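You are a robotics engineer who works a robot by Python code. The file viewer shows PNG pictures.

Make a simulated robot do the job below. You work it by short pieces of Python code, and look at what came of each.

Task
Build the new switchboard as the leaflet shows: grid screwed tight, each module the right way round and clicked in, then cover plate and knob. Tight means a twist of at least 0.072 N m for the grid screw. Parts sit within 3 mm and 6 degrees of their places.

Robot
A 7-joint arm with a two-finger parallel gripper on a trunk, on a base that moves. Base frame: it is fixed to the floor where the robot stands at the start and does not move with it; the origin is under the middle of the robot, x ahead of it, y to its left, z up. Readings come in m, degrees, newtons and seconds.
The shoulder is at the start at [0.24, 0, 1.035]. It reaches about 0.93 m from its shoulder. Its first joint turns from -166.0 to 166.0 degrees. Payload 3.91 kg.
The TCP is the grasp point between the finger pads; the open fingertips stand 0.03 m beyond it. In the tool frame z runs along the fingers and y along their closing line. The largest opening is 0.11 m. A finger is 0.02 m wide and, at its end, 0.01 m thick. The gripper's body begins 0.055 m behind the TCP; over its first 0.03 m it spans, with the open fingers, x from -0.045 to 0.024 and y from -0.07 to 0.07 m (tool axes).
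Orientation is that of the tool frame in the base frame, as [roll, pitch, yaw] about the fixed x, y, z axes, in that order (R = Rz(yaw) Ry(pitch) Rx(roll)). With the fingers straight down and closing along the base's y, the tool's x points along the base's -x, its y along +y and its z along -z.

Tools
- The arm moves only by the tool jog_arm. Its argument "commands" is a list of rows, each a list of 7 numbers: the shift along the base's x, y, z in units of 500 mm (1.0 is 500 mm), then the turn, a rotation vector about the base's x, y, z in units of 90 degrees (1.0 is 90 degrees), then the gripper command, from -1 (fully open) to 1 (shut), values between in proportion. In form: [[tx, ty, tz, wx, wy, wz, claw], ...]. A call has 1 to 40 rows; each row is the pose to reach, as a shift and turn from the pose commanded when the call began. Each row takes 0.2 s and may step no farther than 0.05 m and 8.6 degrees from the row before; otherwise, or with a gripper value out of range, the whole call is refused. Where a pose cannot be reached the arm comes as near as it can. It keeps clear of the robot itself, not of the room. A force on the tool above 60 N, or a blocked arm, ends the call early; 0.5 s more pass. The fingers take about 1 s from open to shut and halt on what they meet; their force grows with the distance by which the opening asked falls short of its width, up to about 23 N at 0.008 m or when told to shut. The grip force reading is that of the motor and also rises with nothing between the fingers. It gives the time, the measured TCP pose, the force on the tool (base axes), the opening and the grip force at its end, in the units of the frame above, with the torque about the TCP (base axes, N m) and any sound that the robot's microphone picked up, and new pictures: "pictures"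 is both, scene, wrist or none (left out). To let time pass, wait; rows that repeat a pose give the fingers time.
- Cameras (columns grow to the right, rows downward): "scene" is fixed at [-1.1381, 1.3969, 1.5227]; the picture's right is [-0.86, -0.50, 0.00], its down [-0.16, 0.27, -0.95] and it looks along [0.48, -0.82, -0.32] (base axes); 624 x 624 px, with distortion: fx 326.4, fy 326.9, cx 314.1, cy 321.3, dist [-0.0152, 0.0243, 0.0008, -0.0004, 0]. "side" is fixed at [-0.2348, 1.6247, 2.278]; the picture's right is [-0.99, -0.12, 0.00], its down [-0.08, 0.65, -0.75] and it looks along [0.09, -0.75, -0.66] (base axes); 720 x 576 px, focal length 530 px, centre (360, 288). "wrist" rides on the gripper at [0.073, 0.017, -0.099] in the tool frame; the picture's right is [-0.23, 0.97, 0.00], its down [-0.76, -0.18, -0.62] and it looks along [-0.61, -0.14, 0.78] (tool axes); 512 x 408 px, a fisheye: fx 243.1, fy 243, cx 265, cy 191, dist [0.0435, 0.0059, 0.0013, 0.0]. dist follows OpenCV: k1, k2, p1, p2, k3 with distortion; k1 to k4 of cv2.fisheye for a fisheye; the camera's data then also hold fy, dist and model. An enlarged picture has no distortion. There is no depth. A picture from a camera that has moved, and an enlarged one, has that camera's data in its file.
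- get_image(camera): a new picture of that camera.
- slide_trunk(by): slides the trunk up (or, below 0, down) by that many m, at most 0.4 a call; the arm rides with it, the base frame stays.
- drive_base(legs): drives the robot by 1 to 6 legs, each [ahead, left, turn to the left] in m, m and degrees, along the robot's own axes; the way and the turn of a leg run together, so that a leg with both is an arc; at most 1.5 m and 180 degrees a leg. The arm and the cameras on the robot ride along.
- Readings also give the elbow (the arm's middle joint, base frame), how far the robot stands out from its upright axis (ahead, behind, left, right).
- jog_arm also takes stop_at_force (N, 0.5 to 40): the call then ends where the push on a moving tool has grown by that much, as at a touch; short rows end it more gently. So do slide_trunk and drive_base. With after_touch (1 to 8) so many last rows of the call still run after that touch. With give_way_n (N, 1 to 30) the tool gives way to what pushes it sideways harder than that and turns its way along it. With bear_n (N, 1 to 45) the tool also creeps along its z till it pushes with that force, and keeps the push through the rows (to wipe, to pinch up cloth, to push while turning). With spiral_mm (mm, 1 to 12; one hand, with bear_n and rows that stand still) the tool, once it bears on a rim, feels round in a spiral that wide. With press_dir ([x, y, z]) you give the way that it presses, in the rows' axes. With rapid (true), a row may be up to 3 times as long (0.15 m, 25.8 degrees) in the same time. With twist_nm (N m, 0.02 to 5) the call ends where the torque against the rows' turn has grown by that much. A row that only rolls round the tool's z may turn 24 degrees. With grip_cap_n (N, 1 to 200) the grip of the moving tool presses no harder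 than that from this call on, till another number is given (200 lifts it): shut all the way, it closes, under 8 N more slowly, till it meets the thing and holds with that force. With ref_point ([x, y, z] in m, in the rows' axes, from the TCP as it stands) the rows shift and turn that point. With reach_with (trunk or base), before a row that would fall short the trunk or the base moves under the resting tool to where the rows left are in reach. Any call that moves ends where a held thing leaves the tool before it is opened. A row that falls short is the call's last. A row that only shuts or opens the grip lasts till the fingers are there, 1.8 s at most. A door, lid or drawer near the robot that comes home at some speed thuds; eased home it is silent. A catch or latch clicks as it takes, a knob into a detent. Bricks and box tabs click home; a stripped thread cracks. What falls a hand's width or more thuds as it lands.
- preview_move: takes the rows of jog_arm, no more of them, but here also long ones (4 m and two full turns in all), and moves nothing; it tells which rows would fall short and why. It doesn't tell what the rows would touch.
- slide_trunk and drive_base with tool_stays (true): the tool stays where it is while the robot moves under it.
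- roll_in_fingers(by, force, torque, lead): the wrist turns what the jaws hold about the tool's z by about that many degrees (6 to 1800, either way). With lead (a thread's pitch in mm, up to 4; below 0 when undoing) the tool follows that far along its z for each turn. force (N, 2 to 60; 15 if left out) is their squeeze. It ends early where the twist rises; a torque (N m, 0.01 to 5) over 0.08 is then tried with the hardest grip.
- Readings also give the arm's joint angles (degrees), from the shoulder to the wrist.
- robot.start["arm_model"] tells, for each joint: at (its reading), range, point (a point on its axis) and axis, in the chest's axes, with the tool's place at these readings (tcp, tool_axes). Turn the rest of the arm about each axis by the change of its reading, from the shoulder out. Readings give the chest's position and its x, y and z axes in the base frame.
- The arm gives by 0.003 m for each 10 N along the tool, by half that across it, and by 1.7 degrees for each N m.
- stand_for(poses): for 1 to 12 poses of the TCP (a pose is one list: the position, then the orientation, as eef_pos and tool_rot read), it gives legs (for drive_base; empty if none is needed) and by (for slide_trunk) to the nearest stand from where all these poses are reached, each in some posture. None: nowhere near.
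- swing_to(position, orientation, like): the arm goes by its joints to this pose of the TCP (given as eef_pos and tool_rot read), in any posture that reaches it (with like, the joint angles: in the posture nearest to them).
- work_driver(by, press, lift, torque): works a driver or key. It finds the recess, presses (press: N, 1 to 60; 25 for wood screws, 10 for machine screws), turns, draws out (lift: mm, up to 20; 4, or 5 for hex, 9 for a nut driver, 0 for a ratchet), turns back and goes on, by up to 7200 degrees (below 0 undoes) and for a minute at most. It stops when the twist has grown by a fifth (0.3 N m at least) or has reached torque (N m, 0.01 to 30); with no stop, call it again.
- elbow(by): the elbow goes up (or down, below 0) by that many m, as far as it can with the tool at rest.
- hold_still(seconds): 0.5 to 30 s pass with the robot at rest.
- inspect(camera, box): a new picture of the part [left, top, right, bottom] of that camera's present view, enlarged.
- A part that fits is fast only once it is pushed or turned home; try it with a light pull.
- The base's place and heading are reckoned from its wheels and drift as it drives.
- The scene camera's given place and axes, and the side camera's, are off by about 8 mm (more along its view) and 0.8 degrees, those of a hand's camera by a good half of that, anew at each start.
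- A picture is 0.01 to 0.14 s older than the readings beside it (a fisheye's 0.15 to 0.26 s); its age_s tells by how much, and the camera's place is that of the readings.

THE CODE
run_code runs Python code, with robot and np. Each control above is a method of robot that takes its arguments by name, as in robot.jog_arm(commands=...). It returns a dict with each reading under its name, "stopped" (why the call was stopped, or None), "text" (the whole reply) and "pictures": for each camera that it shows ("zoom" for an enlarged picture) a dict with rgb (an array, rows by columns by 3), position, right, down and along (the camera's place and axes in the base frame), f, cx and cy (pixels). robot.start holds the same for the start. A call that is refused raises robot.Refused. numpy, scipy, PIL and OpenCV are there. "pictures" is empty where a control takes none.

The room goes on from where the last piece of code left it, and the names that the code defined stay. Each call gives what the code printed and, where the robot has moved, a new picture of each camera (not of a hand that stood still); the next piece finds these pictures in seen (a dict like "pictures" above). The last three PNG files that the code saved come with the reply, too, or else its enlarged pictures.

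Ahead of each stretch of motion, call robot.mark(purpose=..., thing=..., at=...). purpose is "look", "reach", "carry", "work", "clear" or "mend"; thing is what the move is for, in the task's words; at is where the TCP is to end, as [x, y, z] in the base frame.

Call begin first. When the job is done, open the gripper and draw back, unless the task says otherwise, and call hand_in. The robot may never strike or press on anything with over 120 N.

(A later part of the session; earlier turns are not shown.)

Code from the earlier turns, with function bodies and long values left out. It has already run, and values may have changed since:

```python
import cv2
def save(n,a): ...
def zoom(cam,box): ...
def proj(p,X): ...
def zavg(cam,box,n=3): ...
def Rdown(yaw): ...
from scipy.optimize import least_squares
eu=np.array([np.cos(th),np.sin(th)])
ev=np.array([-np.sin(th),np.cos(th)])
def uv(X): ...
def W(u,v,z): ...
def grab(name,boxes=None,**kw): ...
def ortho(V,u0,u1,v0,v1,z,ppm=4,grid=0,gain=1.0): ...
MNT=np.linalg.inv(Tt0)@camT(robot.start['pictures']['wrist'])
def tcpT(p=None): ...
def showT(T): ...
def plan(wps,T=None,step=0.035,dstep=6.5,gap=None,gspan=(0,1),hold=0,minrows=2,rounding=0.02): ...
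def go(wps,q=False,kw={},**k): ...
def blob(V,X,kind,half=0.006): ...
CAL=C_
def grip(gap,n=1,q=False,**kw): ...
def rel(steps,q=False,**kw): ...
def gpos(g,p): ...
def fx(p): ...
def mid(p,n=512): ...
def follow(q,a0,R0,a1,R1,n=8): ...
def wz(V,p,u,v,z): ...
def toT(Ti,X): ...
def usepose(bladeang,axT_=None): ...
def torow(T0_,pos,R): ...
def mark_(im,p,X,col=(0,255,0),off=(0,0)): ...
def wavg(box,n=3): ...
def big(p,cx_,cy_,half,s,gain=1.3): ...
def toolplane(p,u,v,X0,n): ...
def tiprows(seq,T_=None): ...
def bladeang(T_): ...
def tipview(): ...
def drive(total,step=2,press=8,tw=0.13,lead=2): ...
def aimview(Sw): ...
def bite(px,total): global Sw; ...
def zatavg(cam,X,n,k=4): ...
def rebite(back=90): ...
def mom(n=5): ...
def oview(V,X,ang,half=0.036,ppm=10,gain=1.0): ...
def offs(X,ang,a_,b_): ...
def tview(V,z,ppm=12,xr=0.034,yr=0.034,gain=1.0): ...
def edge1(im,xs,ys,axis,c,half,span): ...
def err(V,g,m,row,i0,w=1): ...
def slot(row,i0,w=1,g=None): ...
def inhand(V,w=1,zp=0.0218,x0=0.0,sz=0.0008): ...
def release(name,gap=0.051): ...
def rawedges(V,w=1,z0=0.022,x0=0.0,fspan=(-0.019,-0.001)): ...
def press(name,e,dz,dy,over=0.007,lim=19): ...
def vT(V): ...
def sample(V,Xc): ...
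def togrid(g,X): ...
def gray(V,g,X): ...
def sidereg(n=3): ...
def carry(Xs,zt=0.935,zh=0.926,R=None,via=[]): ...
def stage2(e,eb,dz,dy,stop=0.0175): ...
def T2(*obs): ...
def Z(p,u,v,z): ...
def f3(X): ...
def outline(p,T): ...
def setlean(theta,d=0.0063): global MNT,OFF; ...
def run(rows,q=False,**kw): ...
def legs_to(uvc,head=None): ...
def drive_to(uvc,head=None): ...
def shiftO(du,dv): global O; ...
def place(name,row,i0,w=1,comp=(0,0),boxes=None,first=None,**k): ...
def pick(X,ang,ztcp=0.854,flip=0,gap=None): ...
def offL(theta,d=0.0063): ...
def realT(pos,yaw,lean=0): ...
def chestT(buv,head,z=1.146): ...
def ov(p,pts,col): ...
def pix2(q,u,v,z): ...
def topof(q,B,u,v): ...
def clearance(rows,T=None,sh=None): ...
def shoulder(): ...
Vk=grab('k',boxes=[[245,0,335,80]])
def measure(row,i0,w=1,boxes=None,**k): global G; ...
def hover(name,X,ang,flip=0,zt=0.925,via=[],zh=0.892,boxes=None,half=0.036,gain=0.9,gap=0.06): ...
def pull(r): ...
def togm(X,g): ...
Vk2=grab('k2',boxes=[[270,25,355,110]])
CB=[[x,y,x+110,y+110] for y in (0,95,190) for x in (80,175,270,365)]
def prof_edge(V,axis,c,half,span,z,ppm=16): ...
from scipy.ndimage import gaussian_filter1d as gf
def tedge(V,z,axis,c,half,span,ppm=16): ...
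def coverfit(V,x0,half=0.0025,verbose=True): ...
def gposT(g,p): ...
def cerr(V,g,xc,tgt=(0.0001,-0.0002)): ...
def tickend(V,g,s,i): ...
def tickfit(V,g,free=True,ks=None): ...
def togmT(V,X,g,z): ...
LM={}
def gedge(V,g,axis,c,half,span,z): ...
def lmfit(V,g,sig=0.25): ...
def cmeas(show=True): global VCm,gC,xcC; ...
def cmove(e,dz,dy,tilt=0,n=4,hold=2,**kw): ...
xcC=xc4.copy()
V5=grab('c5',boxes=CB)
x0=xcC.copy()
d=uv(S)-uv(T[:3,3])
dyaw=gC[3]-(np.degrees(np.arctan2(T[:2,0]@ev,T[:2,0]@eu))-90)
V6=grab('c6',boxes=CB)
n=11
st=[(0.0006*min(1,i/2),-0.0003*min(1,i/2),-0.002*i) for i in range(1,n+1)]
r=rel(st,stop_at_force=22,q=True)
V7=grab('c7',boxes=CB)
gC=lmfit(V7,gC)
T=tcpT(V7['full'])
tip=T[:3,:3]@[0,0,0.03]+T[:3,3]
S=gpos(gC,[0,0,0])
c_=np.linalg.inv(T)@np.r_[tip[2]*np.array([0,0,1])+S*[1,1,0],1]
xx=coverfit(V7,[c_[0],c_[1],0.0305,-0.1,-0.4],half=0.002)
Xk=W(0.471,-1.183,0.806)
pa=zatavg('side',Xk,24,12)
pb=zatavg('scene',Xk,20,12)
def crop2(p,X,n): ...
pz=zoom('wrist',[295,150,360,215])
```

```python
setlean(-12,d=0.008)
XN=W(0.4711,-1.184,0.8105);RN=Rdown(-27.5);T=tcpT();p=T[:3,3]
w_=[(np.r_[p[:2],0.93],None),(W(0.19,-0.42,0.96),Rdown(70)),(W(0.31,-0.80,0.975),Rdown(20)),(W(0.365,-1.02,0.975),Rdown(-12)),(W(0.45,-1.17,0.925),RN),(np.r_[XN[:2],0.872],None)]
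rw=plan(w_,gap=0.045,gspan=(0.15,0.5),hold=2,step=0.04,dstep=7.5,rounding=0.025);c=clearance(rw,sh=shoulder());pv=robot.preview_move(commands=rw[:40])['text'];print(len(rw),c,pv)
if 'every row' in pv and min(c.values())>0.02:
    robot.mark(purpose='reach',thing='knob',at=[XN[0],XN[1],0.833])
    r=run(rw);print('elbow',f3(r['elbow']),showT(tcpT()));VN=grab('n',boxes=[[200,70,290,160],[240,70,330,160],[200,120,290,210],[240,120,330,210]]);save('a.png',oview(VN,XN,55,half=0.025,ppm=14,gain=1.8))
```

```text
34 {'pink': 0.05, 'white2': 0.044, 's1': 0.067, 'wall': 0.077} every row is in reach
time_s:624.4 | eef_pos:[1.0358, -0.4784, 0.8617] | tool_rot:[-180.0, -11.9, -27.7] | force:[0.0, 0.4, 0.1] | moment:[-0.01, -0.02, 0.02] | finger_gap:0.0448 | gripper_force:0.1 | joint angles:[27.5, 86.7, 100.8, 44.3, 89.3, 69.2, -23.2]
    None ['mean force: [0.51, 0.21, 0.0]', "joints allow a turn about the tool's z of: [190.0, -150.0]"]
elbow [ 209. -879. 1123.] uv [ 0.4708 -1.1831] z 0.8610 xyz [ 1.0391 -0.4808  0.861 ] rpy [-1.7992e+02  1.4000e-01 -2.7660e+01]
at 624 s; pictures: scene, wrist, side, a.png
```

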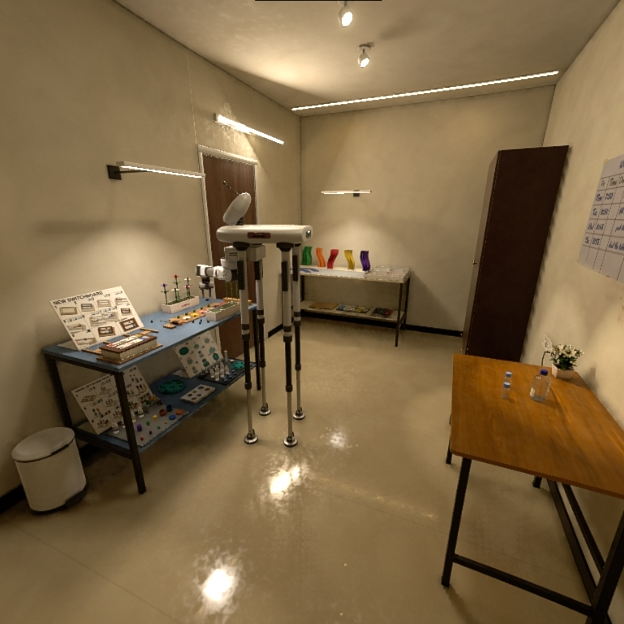

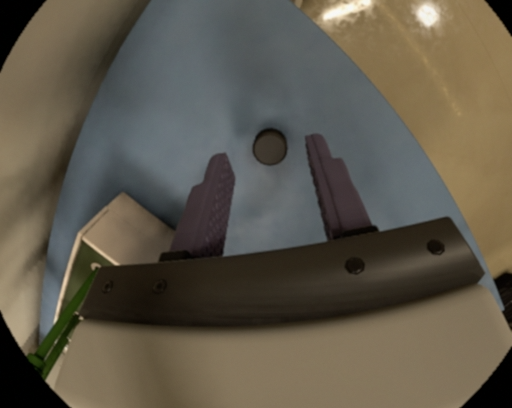

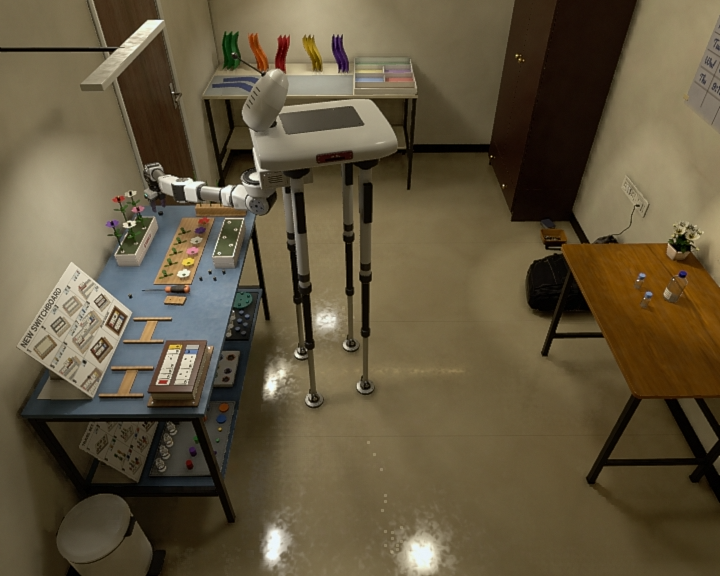

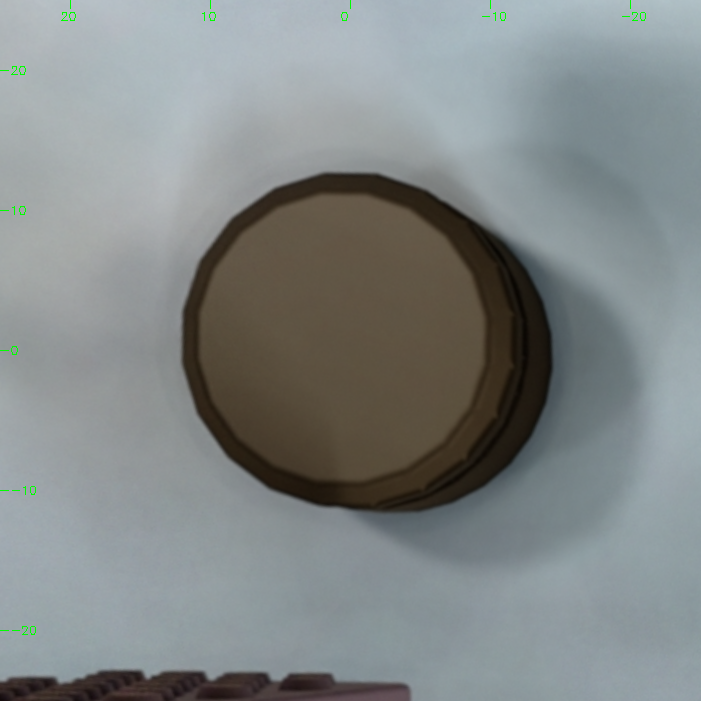

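```python
XN2=offs(XN,55,0.0009,0.00054);e_=np.r_[XN2[:2],0.8328]
r=go([(np.r_[e_[:2],0.848],RN),(e_,None)],step=0.011,rounding=0.006,gap=0.036,gspan=(0,0.3),q=True);print(r['force'],showT(tcpT()))
r=grip(0.011,q=True);print('gap',r['finger_gap'],r['gripper_force'],r['force'],showT(tcpT()))
KB=[[225,115,305,195]]
def knobfit(V,c0=(0,0),z=0.022,R0=0.01035):
    """centre and radius of the knob's flat top on the tool plane z"""
    c=np.array(c0,float);R_=R0;Tm=MNT@CAL
    for it,hh in enumerate((0.0012,0.0006,0.0005)):
        th=np.linspace(0,2*np.pi,80,endpoint=False);rr=R_+np.arange(-hh,hh,0.00003);P=np.stack([c[0]+np.outer(np.cos(th),rr),c[1]+np.outer(np.sin(th),rr),np.full((80,len(rr)),z)],-1)
        im=np.log(sample(V,(P-Tm[:3,3])@Tm[:3,:3]).astype(float).mean(-1)+8);d=np.abs(np.gradient(gf(im,3,axis=1),axis=1));d[:,:4]=d[:,-4:]=0;k=d.argmax(1);pts=P[np.arange(80),k][:,:2];ok=d.max(1)>0.004
        s=least_squares(lambda x:(np.linalg.norm(pts[ok]-x[:2],axis=1)-x[2])/0.00008,[*c,R_],x_scale=.001,loss='cauchy');c=s.x[:2];R_=s.x[2]
    return c,R_,np.median(np.abs(s.fun)),ok.sum()
VK=grab('k3',boxes=KB);im,xs,ys=tview(VK,0.022,ppm=16,xr=0.022,yr=0.02);save('a.png',np.clip(im*1.8,0,255).astype(np.uint8));print(knobfit(VK))
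```

```text
[0.6, -0.5, -0.5] uv [ 0.4693 -1.1835] z 0.8324 xyz [ 1.0377 -0.4814  0.8324] rpy [179.71  -0.27 -27.67]
gap 0.0229 23.1 [-0.2, 0.0, -0.1] uv [ 0.4693 -1.1835] z 0.8323 xyz [ 1.0377 -0.4814  0.8323] rpy [179.71  -0.27 -27.67]
(array([-0.00026472, -0.00036718]), np.float64(0.01142982652062645), np.float64(1.6391893860143711), np.int64(80))
at 627 s; pictures: scene, wrist, side, a.png
```

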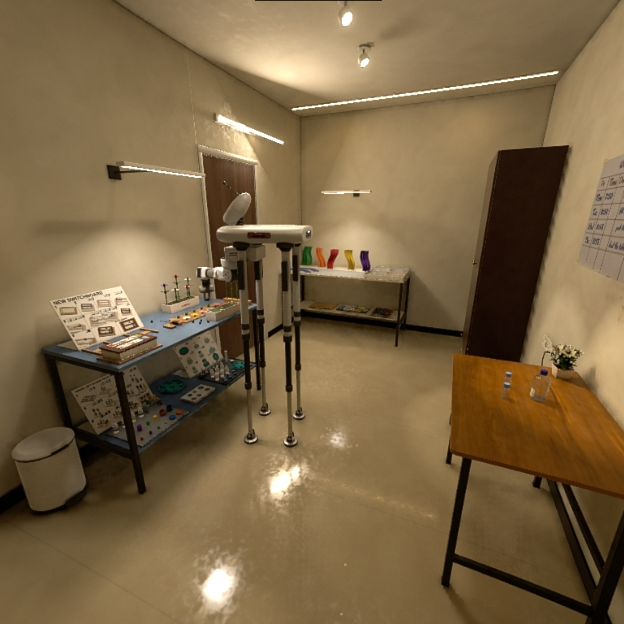

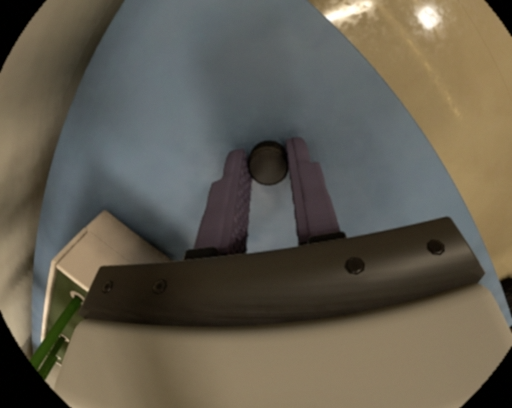

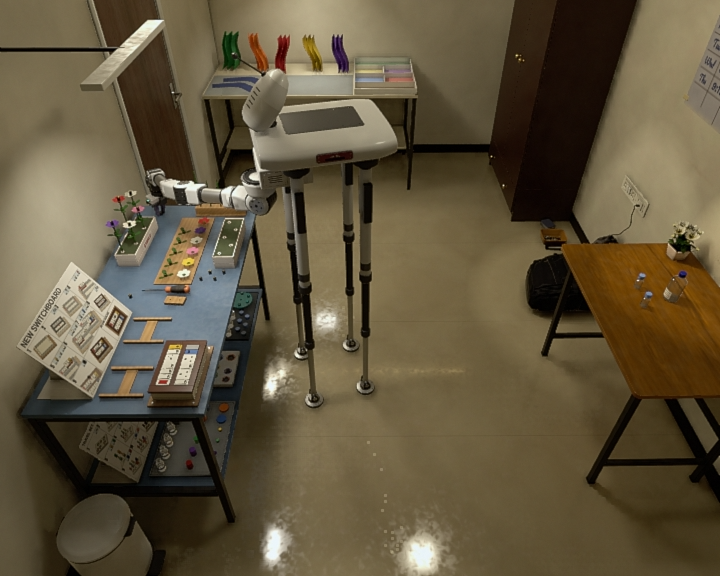

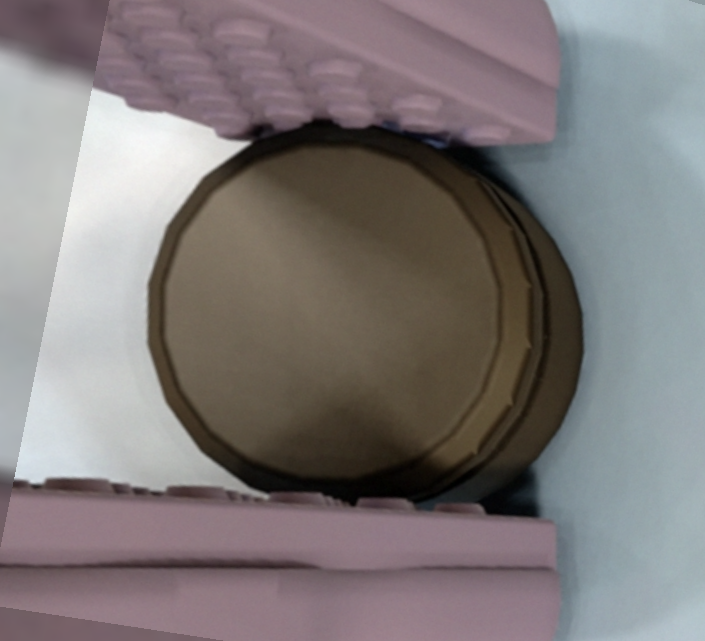

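```python
def knobfit(V,c0=(-0.00128,-0.00069),z=0.022,R0=0.01035):
    c=np.array(c0,float);R_=R0;Tm=MNT@CAL
    for it,hh in enumerate((0.0006,0.00045)):
        th=np.linspace(0,2*np.pi,80,endpoint=False);rr=R_+np.arange(-hh,hh,0.00003);P=np.stack([c[0]+np.outer(np.cos(th),rr),c[1]+np.outer(np.sin(th),rr),np.full((80,len(rr)),z)],-1)
        im=np.log(sample(V,(P-Tm[:3,3])@Tm[:3,:3]).astype(float).mean(-1)+8);d=-np.gradient(gf(im,2.5,axis=1),axis=1);d[:,:3]=d[:,-3:]=0;k=d.argmax(1);pts=P[np.arange(80),k][:,:2];ok=d.max(1)>0.004
        s=least_squares(lambda x:(np.linalg.norm(pts[ok]-x[:2],axis=1)-x[2])/0.00008,[*c,R_],x_scale=.001,loss='cauchy');c=s.x[:2];R_=s.x[2]
    print('knob top on z=22:',(c*1000).round(2),'dia',round(R_*2000,2),'res',np.median(np.abs(s.fun)).round(2),ok.sum());return c,R_
ck,Rk=knobfit(VK)
SH=np.array([(LM['dot0'][0][0]+LM['dot4'][0][0])/2,(LM['dot0'][0][1]+LM['dot4'][0][1])/2,0.0204]);print('shaft in grid',SH)
gC[4:]=0;S=gpos(gC,SH);su=uv(S)
robot.mark(purpose='carry',thing='knob',at=[S[0],S[1],0.90])
p=tcpT()[:3,3]
w_=[(np.r_[p[:2],0.875],None),(W(0.445,-1.165,0.93),None),(W(0.365,-1.02,0.975),Rdown(-12)),(W(0.31,-0.80,0.975),Rdown(20)),(W(0.20,-0.42,0.96),Rdown(72)),(W(su[0],su[1]-0.008,0.94),Rdown(97.2)),(W(su[0]+0.0006,su[1]+0.001,0.917),None)]
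rw=plan(w_,hold=2,step=0.04,dstep=7.5,rounding=0.022);c=clearance(rw,sh=shoulder());pv=robot.preview_move(commands=rw[:40])['text'];print(len(rw),c,pv)
if 'every row' in pv and min(c.values())>0.02:
    r=run(rw)
    KB2=KB+[[140,10,250,120],[230,10,340,120],[130,100,240,210],[290,90,400,200],[200,170,310,280]]
    VK2=grab('k4',boxes=KB2);ck,Rk=knobfit(VK2,ck);gC=lmfit(VK2,gC)
    save('a.png',np.clip(tview(VK2,0.022,ppm=12,xr=0.035,yr=0.03)[0]*1.3,0,255).astype(np.uint8))
    pa=zatavg('side',S,36,8);save('b.png',np.clip(pa['rgb']*1.3,0,255).astype(np.uint8))
```

```text
knob top on z=22: [-1.35 -0.49] dia 20.88 res 0.46 80
shaft in grid [ 0.03100695 -0.02262903  0.0204    ]
34 {'pink': 0.051, 'white2': 0.044, 's1': 0.067, 'wall': 0.079} every row is in reach
time_s:633.4 | eef_pos:[0.5813, 0.4797, 0.9174] | tool_rot:[-179.6, -11.9, 97.3] | force:[0.2, 0.1, 0.6] | moment:[-0.02, 0.0, -0.03] | finger_gap:0.0229 | gripper_force:22.8 | joint angles:[-84.3, 99.3, 107.0, 74.7, 87.5, 71.5, -65.6]
    None ['mean force: [0.25, 0.33, -0.28]', "joints allow a turn about the tool's z of: [230.0, -110.0]"]
knob top on z=22: [-1.4  -0.39] dia 20.75 res 0.53 80
marks [ 108.87 -143.79  854.13] [-0.36   0.087 -0.009] ['s1a', 's1b', 's1c', 's2b', 's2c', 'dot0', 'dot1'] rms 0.19
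at 633 s; pictures: scene, wrist, side, a.png, b.png
```

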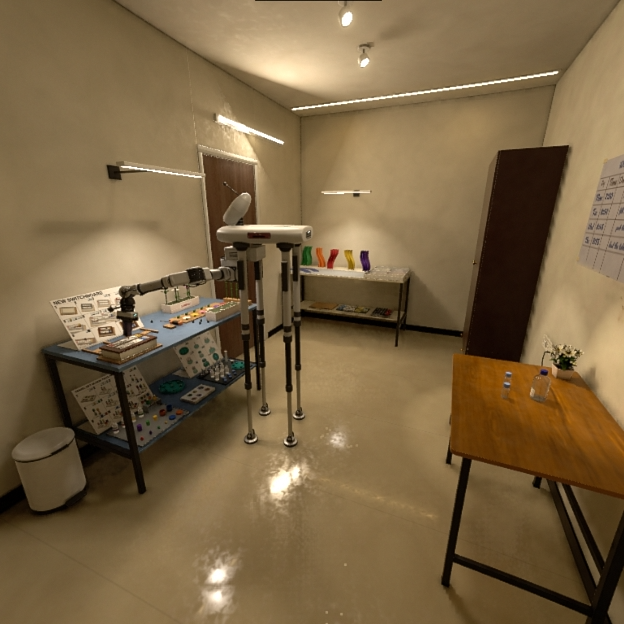

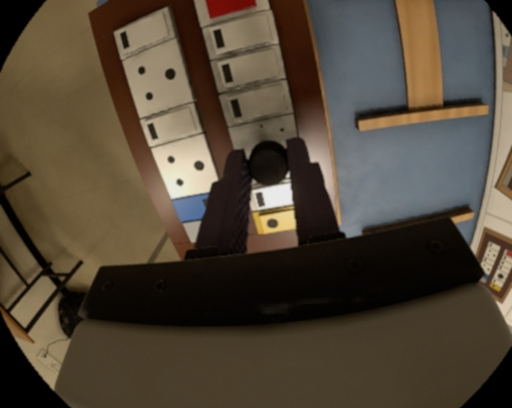

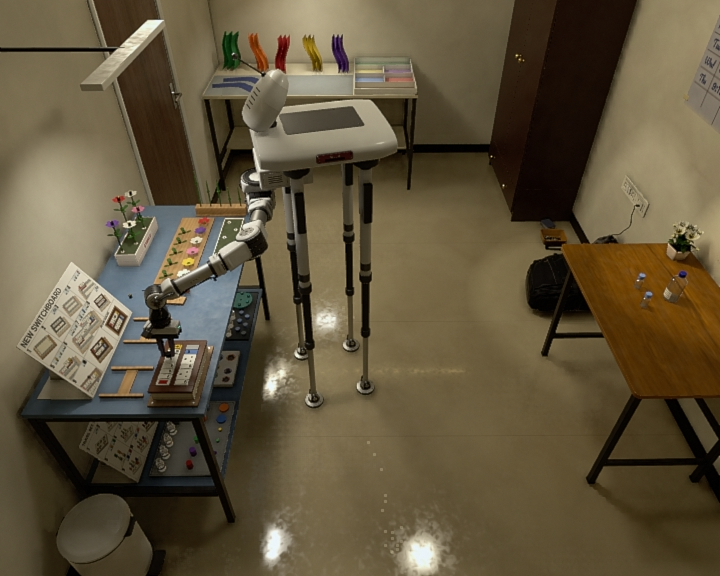

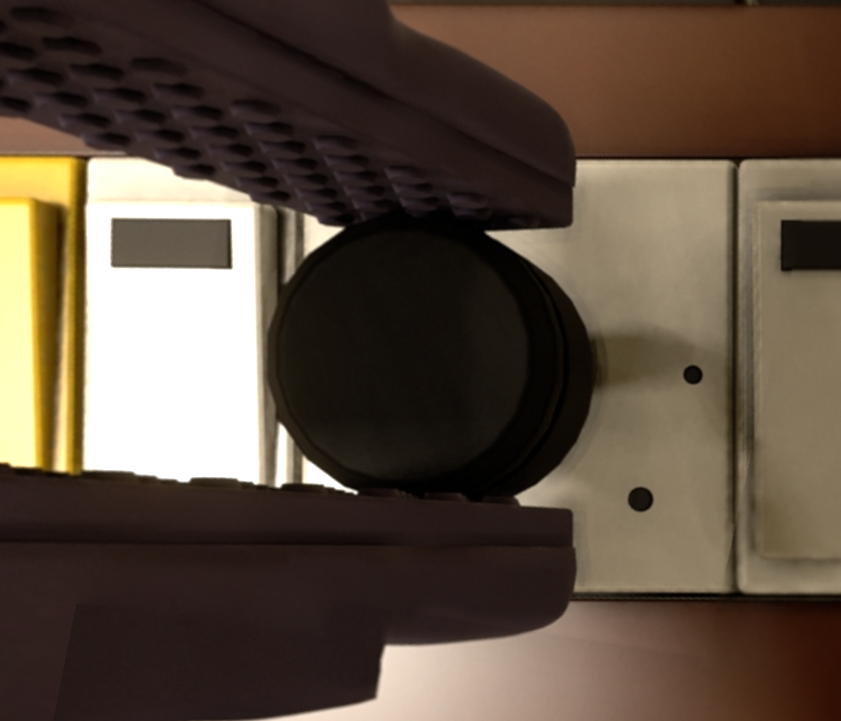

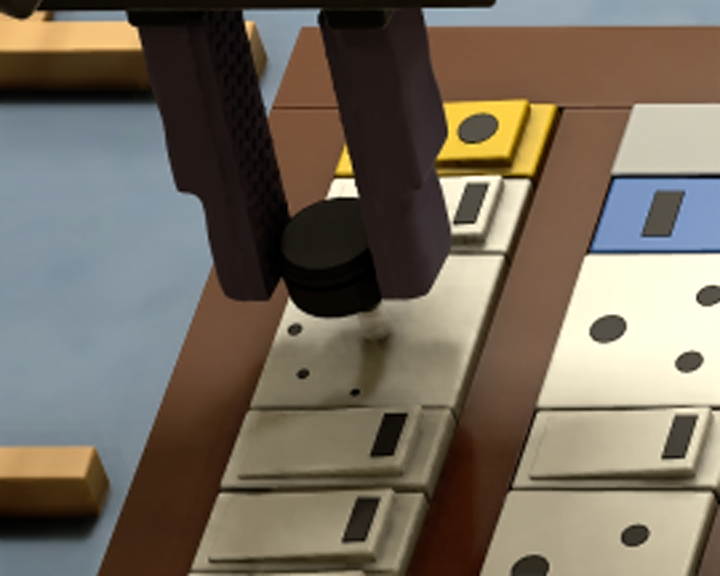

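```python
def kerr(V,g,ck,zt=0.0213,H=0.0127):
    T=tcpT(V['full']);cam=(MNT@CAL)[:3,3];top=cam+(np.r_[ck,0.022]-cam)*(zt-cam[2])/(0.022-cam[2]);bot=top+[0,0,H]
    S=gposT(g,SH);B=T[:3,:3]@bot+T[:3,3];Tp=T[:3,:3]@top+T[:3,3];e=uv(S)-uv(B);print('zt',zt,'knob to shaft',(e*1000).round(2),'bottom above shaft top',round((B[2]-S[2])*1000,2),'top in grid',(togm(Tp,g)*1000).round(2));return e,B[2]-S[2]
for zt in (0.020,0.0213,0.0226): e,dz=kerr(VK2,gC,ck,zt)
Vs=dict(fixed='side',p=zatavg('side',W(0.125,-0.155,0.875),44,12));gs=gC.copy();gs[4:]=0;D=[]
for k,(p_,dia0,half) in LM.items():
    X,vis,dia=blob(Vs,gpos(gs,p_),'dark',half+0.001)
    if X is not None and abs(dia-dia0)<0.8: D.append(uv(X)-uv(gpos(gs,p_)));print(k,(D[-1]*1000).round(2),round(dia,2))
D=np.median(D,0);gs[:2]+=D
zt_=0.0412;Xc=gpos(gs,[SH[0],SH[1],zt_]);im=oview(Vs,Xc,0,half=0.02,ppm=16,gain=3.0)
for r_ in (10.4,12): cv2.circle(im,(320,320),int(r_*16),(0,255,0),1)
save('a.png',im);cs=vT(Vs)[:3,3];print('side tan',(uv(Xc)-uv(cs))/(cs[2]-Xc[2]))
```

```text
zt 0.02 knob to shaft [-2.27 -0.15] bottom above shaft top 8.84 top in grid [ 33.36 -22.46  41.91]
zt 0.0213 knob to shaft [-2.1   0.34] bottom above shaft top 7.54 top in grid [ 33.19 -22.95  40.61]
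zt 0.0226 knob to shaft [-1.92  0.83] bottom above shaft top 6.24 top in grid [ 33.01 -23.44  39.31]
s1a [ 0.24 -0.88] 7.95
s1b [ 0.17 -0.97] 5.93
s1c [ 0.2  -0.96] 5.94
s2b [ 0.27 -0.86] 6.01
s2c [ 0.3  -0.87] 5.97
dot0 [ 0.36 -0.51] 2.09
dot1 [ 0.44 -0.47] 2.52
dot2 [ 0.48 -0.38] 2.8
side tan [ 0.47358812 -0.88538572]
at 633 s; pictures: a.png
```

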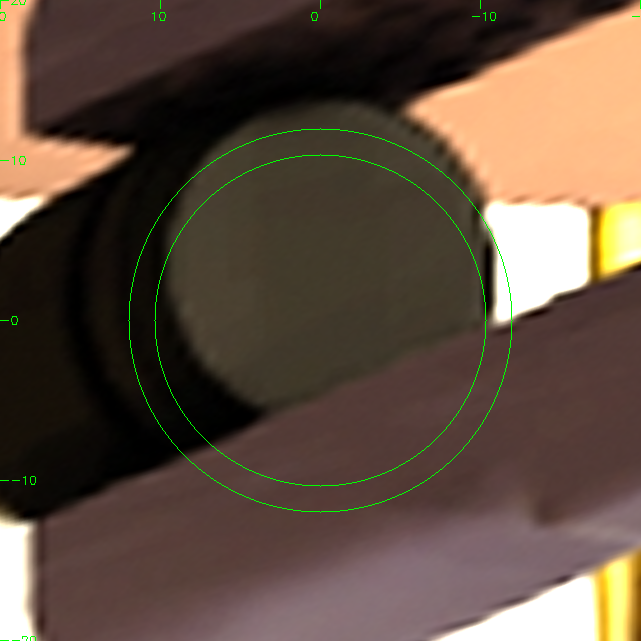

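```python
ZT,HK=0.0193,0.015
e,dz=kerr(VK2,gC,ck,ZT,HK);D_=dz-0.002;k=0.85
r=rel([(e[0]*k*.5,e[1]*k*.5,-D_*.3),(e[0]*k,e[1]*k,-D_*.7),(e[0]*k,e[1]*k,-D_),(e[0]*k,e[1]*k,-D_),(e[0]*k,e[1]*k,-D_)],stop_at_force=4,q=True);print(r['stopped'],r.get('mean force'))
VK2=grab('k4',boxes=KB2);ck,Rk=knobfit(VK2,ck);gC=lmfit(VK2,gC);e,dz=kerr(VK2,gC,ck,ZT,HK)
def sideknob(z):
    Vs=dict(fixed='side',p=zatavg('side',W(0.125,-0.155,0.875),44,10));gs=gC.copy();gs[4:]=0;D=[]
    for k,(p_,dia0,half) in LM.items():
        X,vis,dia=blob(Vs,gpos(gs,p_),'dark',half+0.001)
        if X is not None and abs(dia-dia0)<0.5: D.append((k,uv(X)-uv(gpos(gs,p_))))
    gs[:2]+=np.mean([d for k,d in D if k[0]=='d' or k[1]=='2'],0)
    im=oview(Vs,gpos(gs,[SH[0],SH[1],z]),0,half=0.02,ppm=16,gain=3.0);cv2.circle(im,(320,320),int(10.3*16),(0,255,0),1);save('a.png',im);save('b.png',np.clip(Vs['p']['rgb']*1.3,0,255).astype(np.uint8))
sideknob(0.0204+dz+HK)
```

```text
zt 0.0193 knob to shaft [-2.35 -0.4 ] bottom above shaft top 7.24 top in grid [ 33.46 -22.2   42.61]
None [-0.2, 0.41, -0.15]
knob top on z=22: [-1.4  -0.39] dia 20.79 res 0.39 80
marks [ 108.55 -143.65  855.43] [-0.343  0.12   0.047] ['s1a', 's1b', 's1c', 's2b', 's2c', 'dot0', 'dot1'] rms 0.24
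zt 0.0193 knob to shaft [-0.1   0.36] bottom above shaft top 1.11 top in grid [ 31.23 -23.01  36.44]
at 635 s; pictures: scene, wrist, side, a.png, b.png
```

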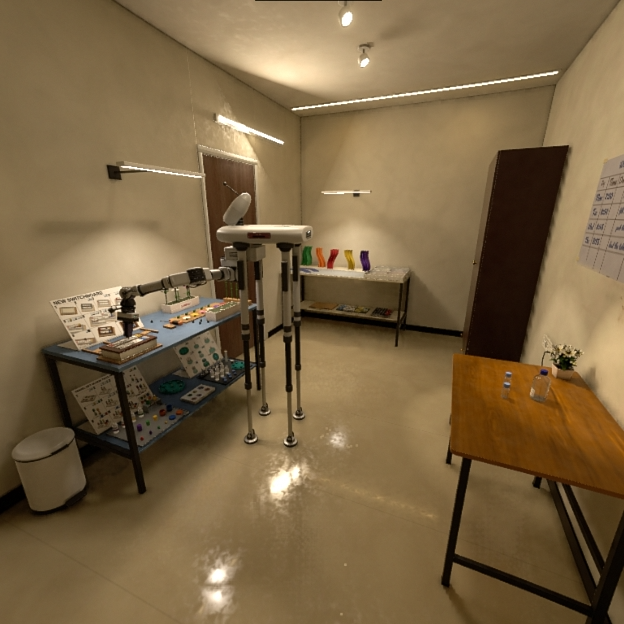

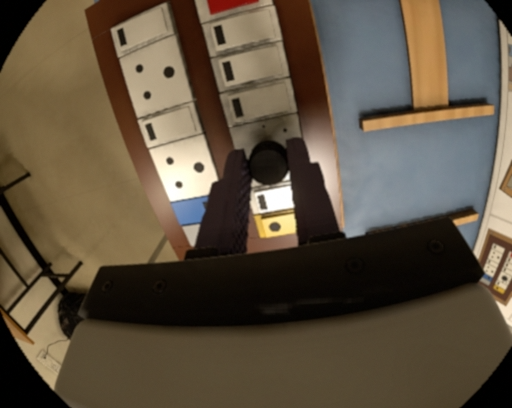

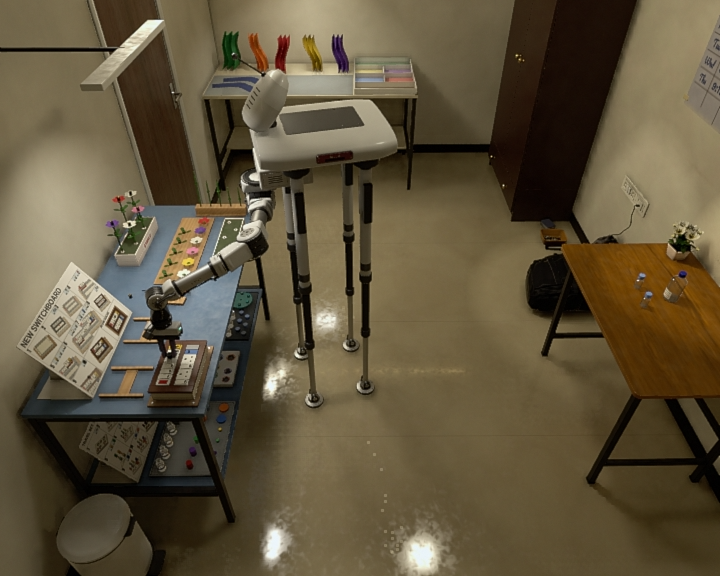

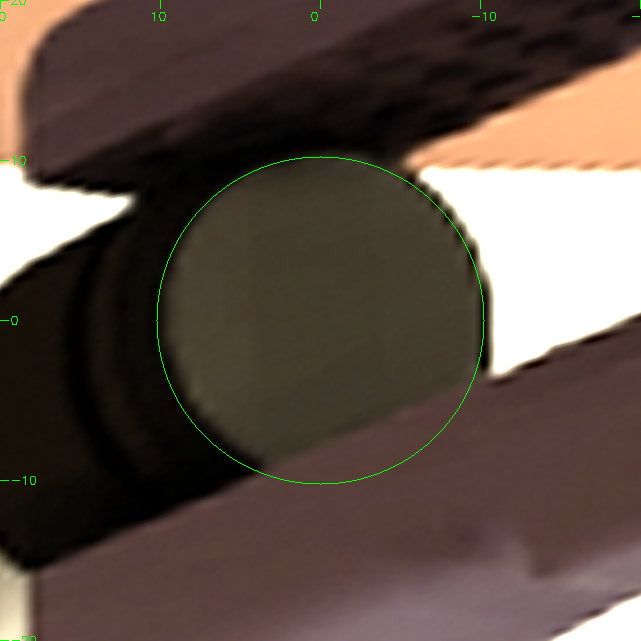

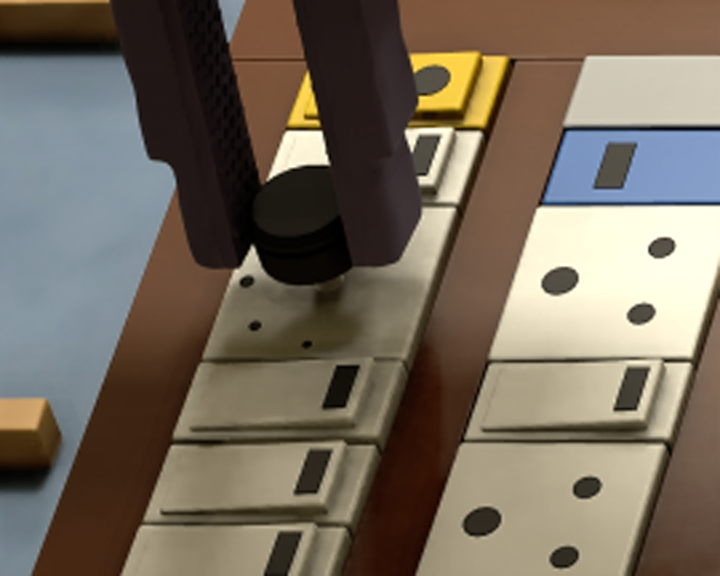

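```python
p=tcpT()[:3,3];robot.mark(purpose='work',thing='knob',at=(p-[0,0,0.011]).tolist())
n=10;st=[(-0.0001,0.0002,-0.0007)]+[(-0.0001,0.0002,-0.0018*i) for i in range(1,n+1)]
r=rel(st,stop_at_force=16,q=True);print(r['stopped'],r['force'],r['moment'],[l for l in r['text'].split('\n') if 'heard' in l]);rK=r
VK2=grab('k4',boxes=KB2);ck,Rk=knobfit(VK2,ck);gC=lmfit(VK2,gC);e,dz=kerr(VK2,gC,ck,ZT,HK);sideknob(0.0204+dz+HK)
```

```text
None [-2.9, -3.0, 12.7] [-0.07, 0.1, 0.03] ['heard: snap']
knob top on z=22: [-1.39 -0.42] dia 20.8 res 0.4 80
marks [ 108.58 -145.12  855.07] [-0.294  0.017  0.079] ['s1a', 's1b', 's1c', 's2b', 's2c', 'dot0', 'dot1'] rms 0.27
zt 0.0193 knob to shaft [-0.02  0.12] bottom above shaft top -9.72 top in grid [ 31.14 -22.75  25.63]
at 637 s; pictures: scene, wrist, side, a.png, b.png
```

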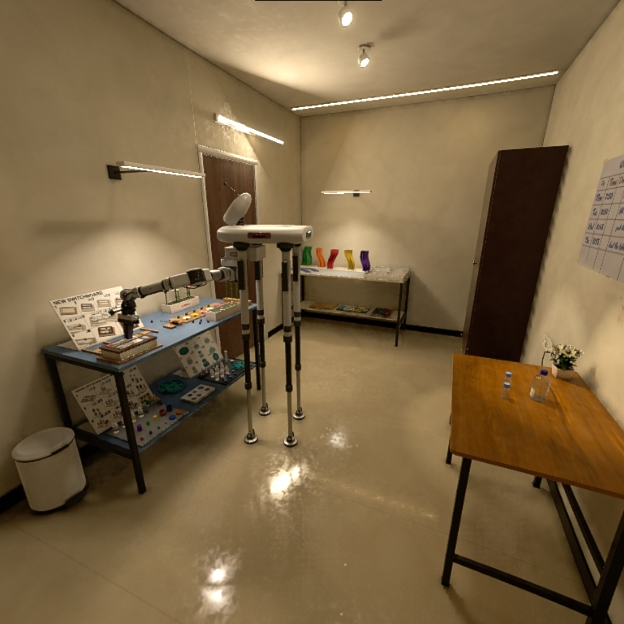

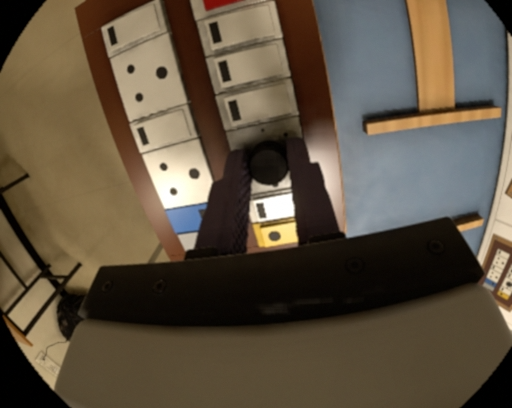

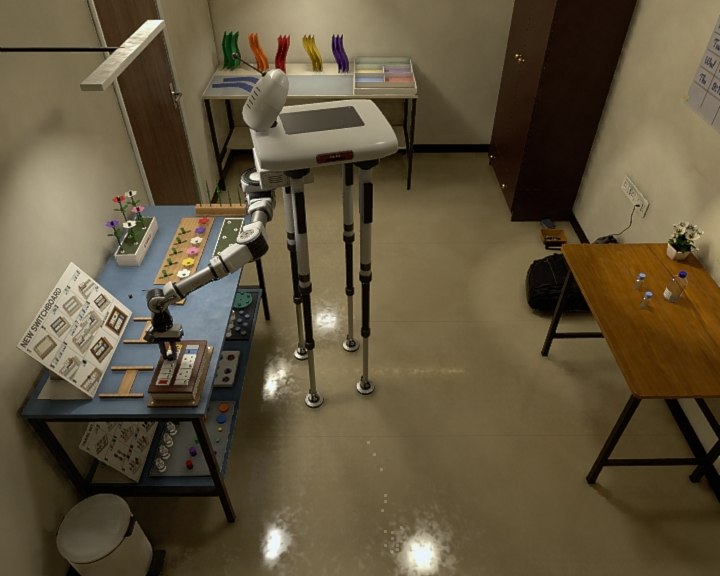

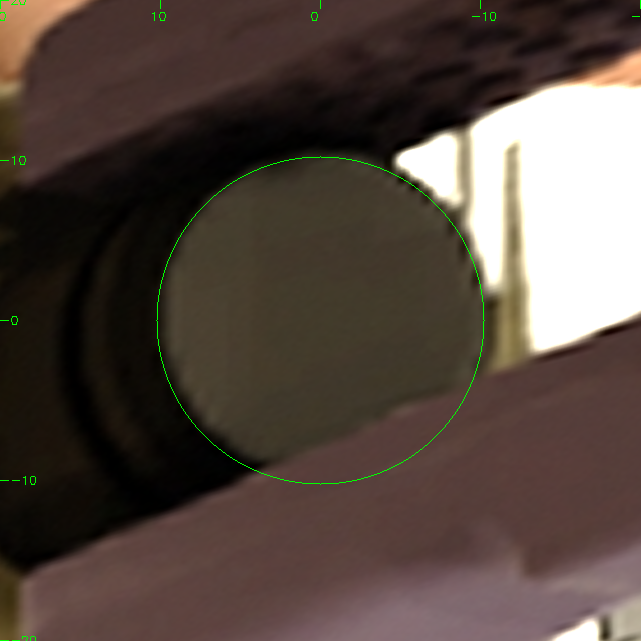

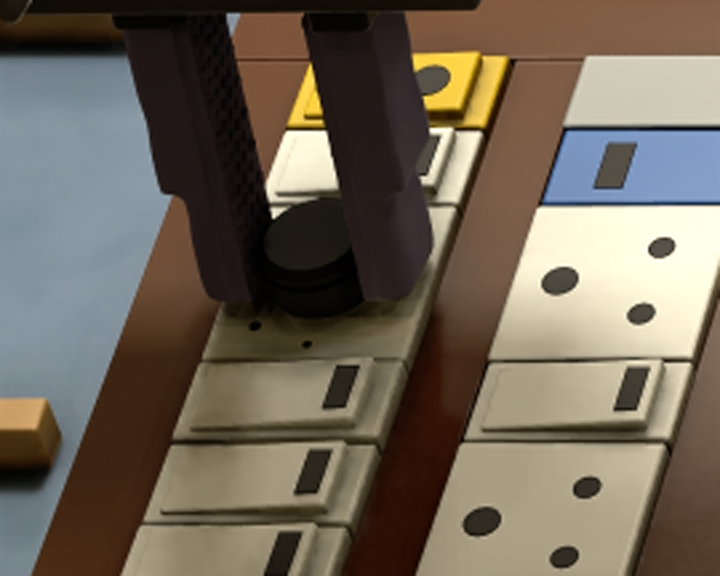

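```python
u_=0.0085
r=rel([(0,0,u_*.5),(0,0,u_*.85),(0,0,u_),(0,0,u_),(0,0,u_)],q=True);print(r['mean force'],[l for l in r['text'].split('\n') if 'heard' in l])
VK2=grab('k4',boxes=KB2);ck,Rk=knobfit(VK2,ck);gC=lmfit(VK2,gC);e,dz=kerr(VK2,gC,ck,ZT,HK);save('a.png',VK2['full']['rgb'])
```

```text
[-2.69, -1.6, -1.64] []
knob top on z=22: [-1.41 -0.44] dia 20.8 res 0.43 80
marks [ 109.56 -143.47  855.87] [-0.373  0.043  0.01 ] ['s1a', 's1b', 's1c', 's2b', 's2c', 'dot0', 'dot1'] rms 0.25
zt 0.0193 knob to shaft [0.03 0.16] bottom above shaft top -9.73 top in grid [ 31.08 -22.76  25.65]
at 638 s; pictures: scene, wrist, side, a.png
```

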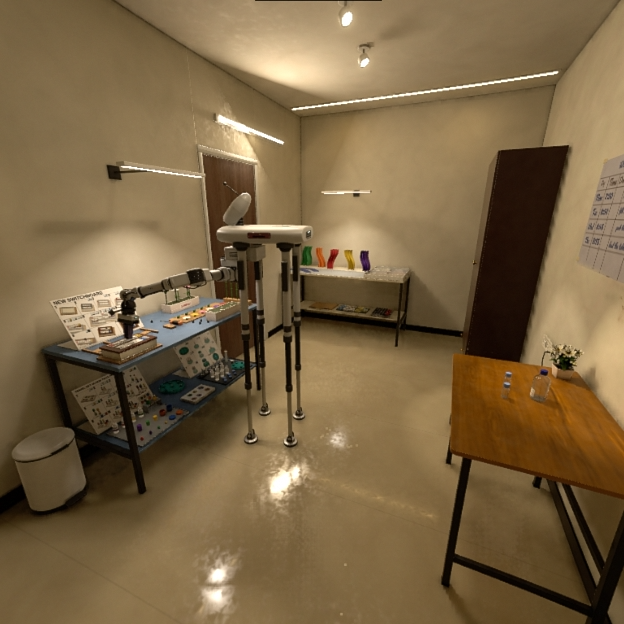

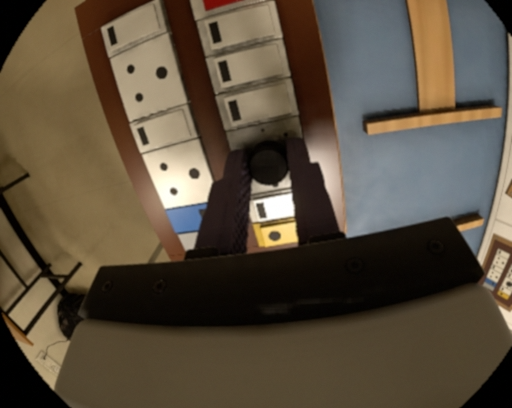

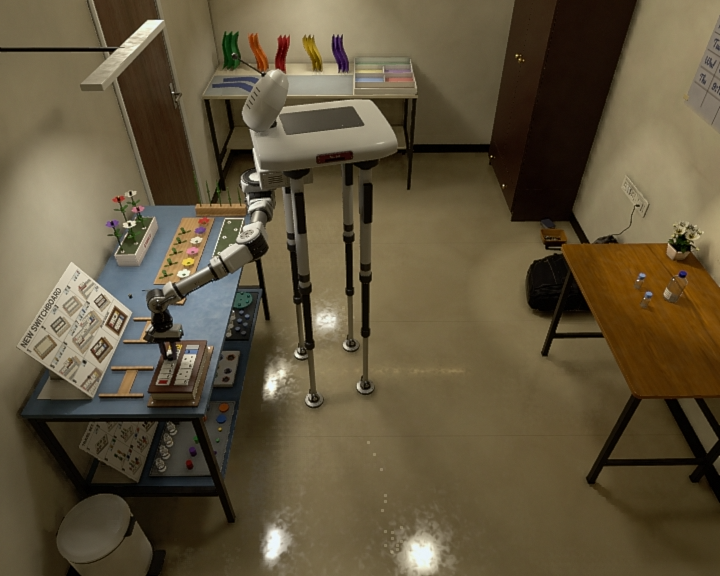

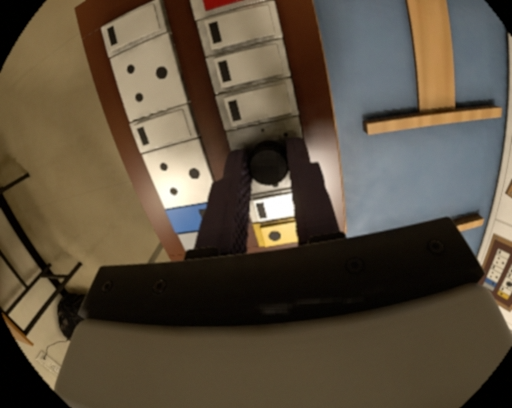

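```python
E=W(0.10,-0.20,1.04);robot.mark(purpose='clear',thing='knob',at=E.tolist())
r=grip(0.04,q=True);p=tcpT()[:3,3]
r=go([(np.r_[p[:2],0.945],None),(E,None)],gap=0.11,gspan=(0.3,1),step=0.035,hold=2)
VF=grab('f',boxes=[[x,y,x+100,y+100] for y in (0,80,160) for x in (140,220,300)])
gF=lmfit(VF,gC);save('a.png',ortho(VF,0.02,0.20,-0.275,-0.015,gF[2]+0.0104,4,0.02,gain=1.1))
pz=zavg('side',[135,330,225,402],6);save('b.png',np.clip(pz['rgb']*1.25,0,255).astype(np.uint8))
now=robot.get_image(camera='side')['pictures']['side']['rgb'];st0=robot.start['pictures']['side']['rgb']
save('c.png',np.hstack([cv2.resize(i[170:430,10:280],None,fx=2.4,fy=2.4,interpolation=cv2.INTER_CUBIC) for i in (st0,now)]))
```

```text
time_s:641.0 | eef_pos:[0.5432, 0.4398, 1.0423] | tool_rot:[-179.6, -11.9, 97.3] | force:[-0.3, 0.2, 0.8] | moment:[-0.02, 0.02, -0.03] | finger_gap:0.1099 | gripper_force:0.1 | joint angles:[-94.7, 109.8, 97.3, 86.4, 80.7, 79.7, -66.2]
    None ['mean force: [-0.25, -0.35, 0.03]', "joints allow a turn about the tool's z of: [230.0, -80.0]"]
   cam-TCP uv [ 0.0981 -0.2004] z 1.0410 xyz [0.5414 0.4449 1.041 ] rpy [-1.7969e+02  1.3000e-01  9.7270e+01]  miss mm [-1.79 -0.59  0.98]
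marks [ 106.93 -143.93  854.72] [-0.364 -0.003 -0.002] ['s1a', 's1b', 's1c', 's2b', 's2c', 'dot0', 'dot1', 'dot2', 'dot3', 'dot4'] rms 0.39
at 641 s; pictures: scene, wrist, side, a.png, b.png, c.png
```

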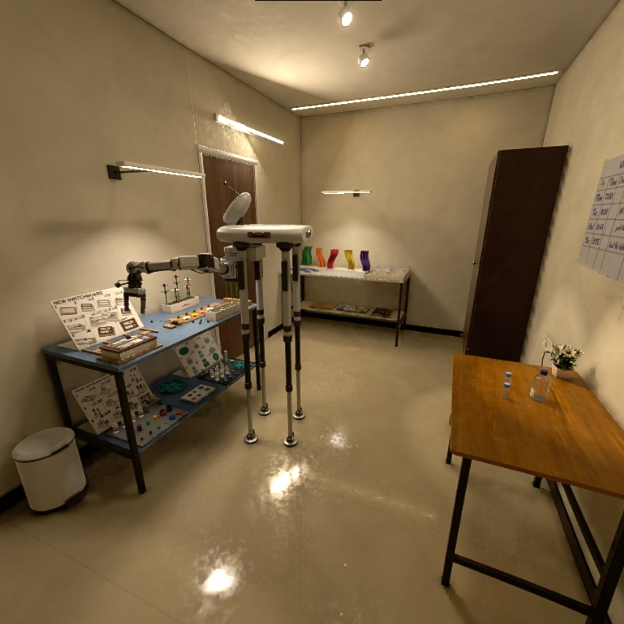

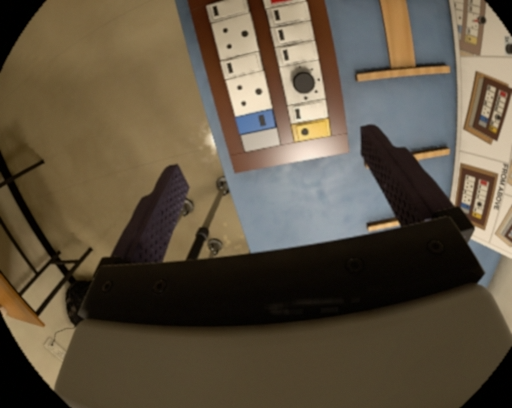

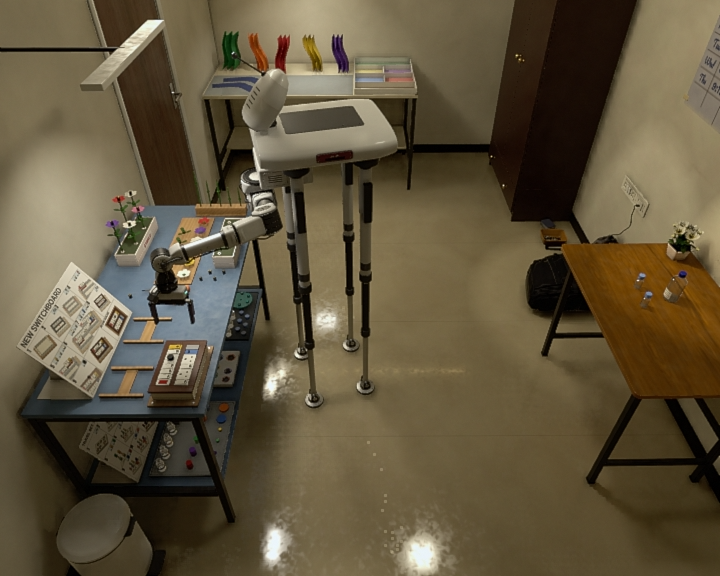

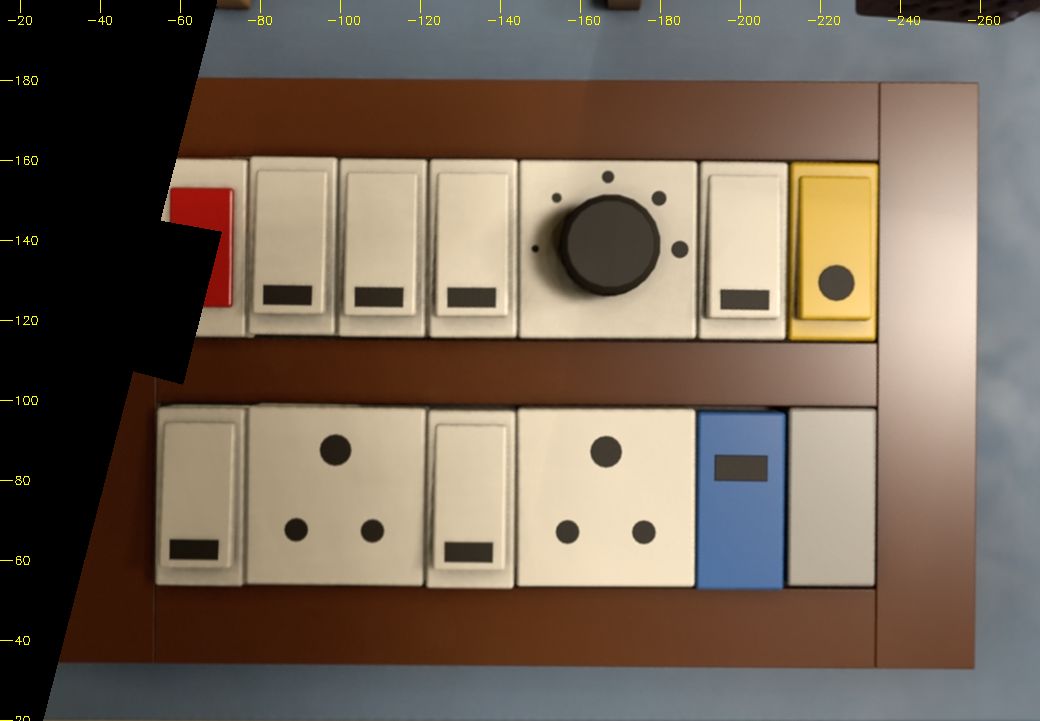

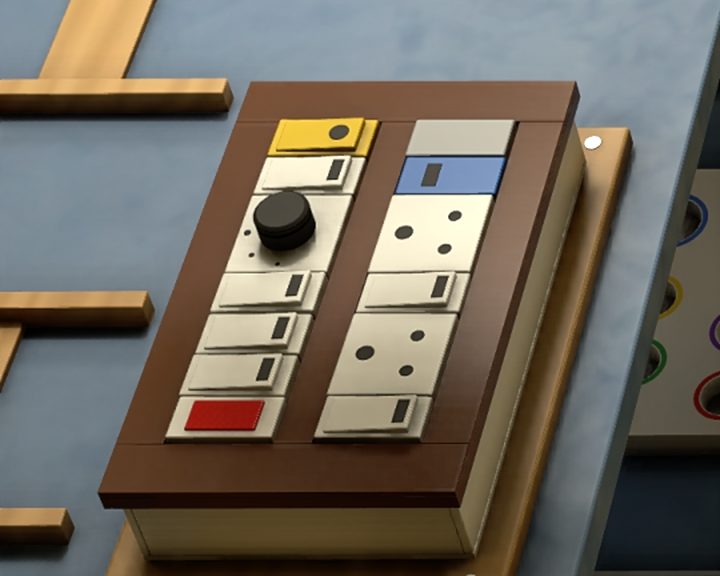

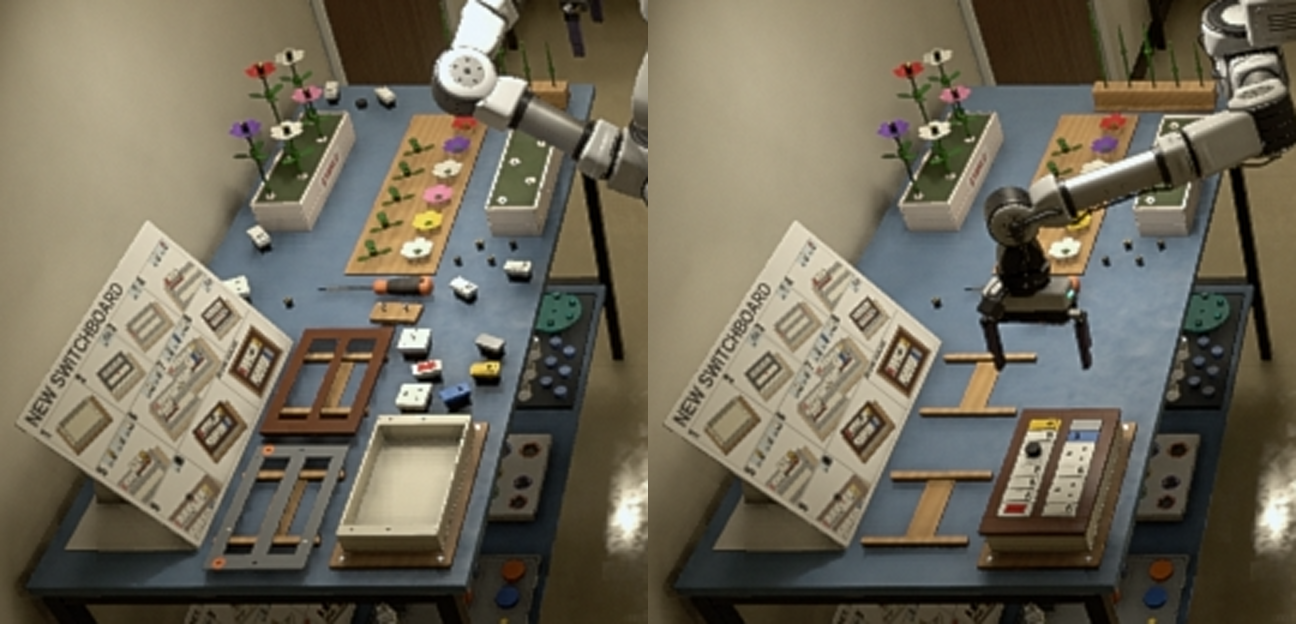

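Request:
hand_in()

```text
Handed in.
```

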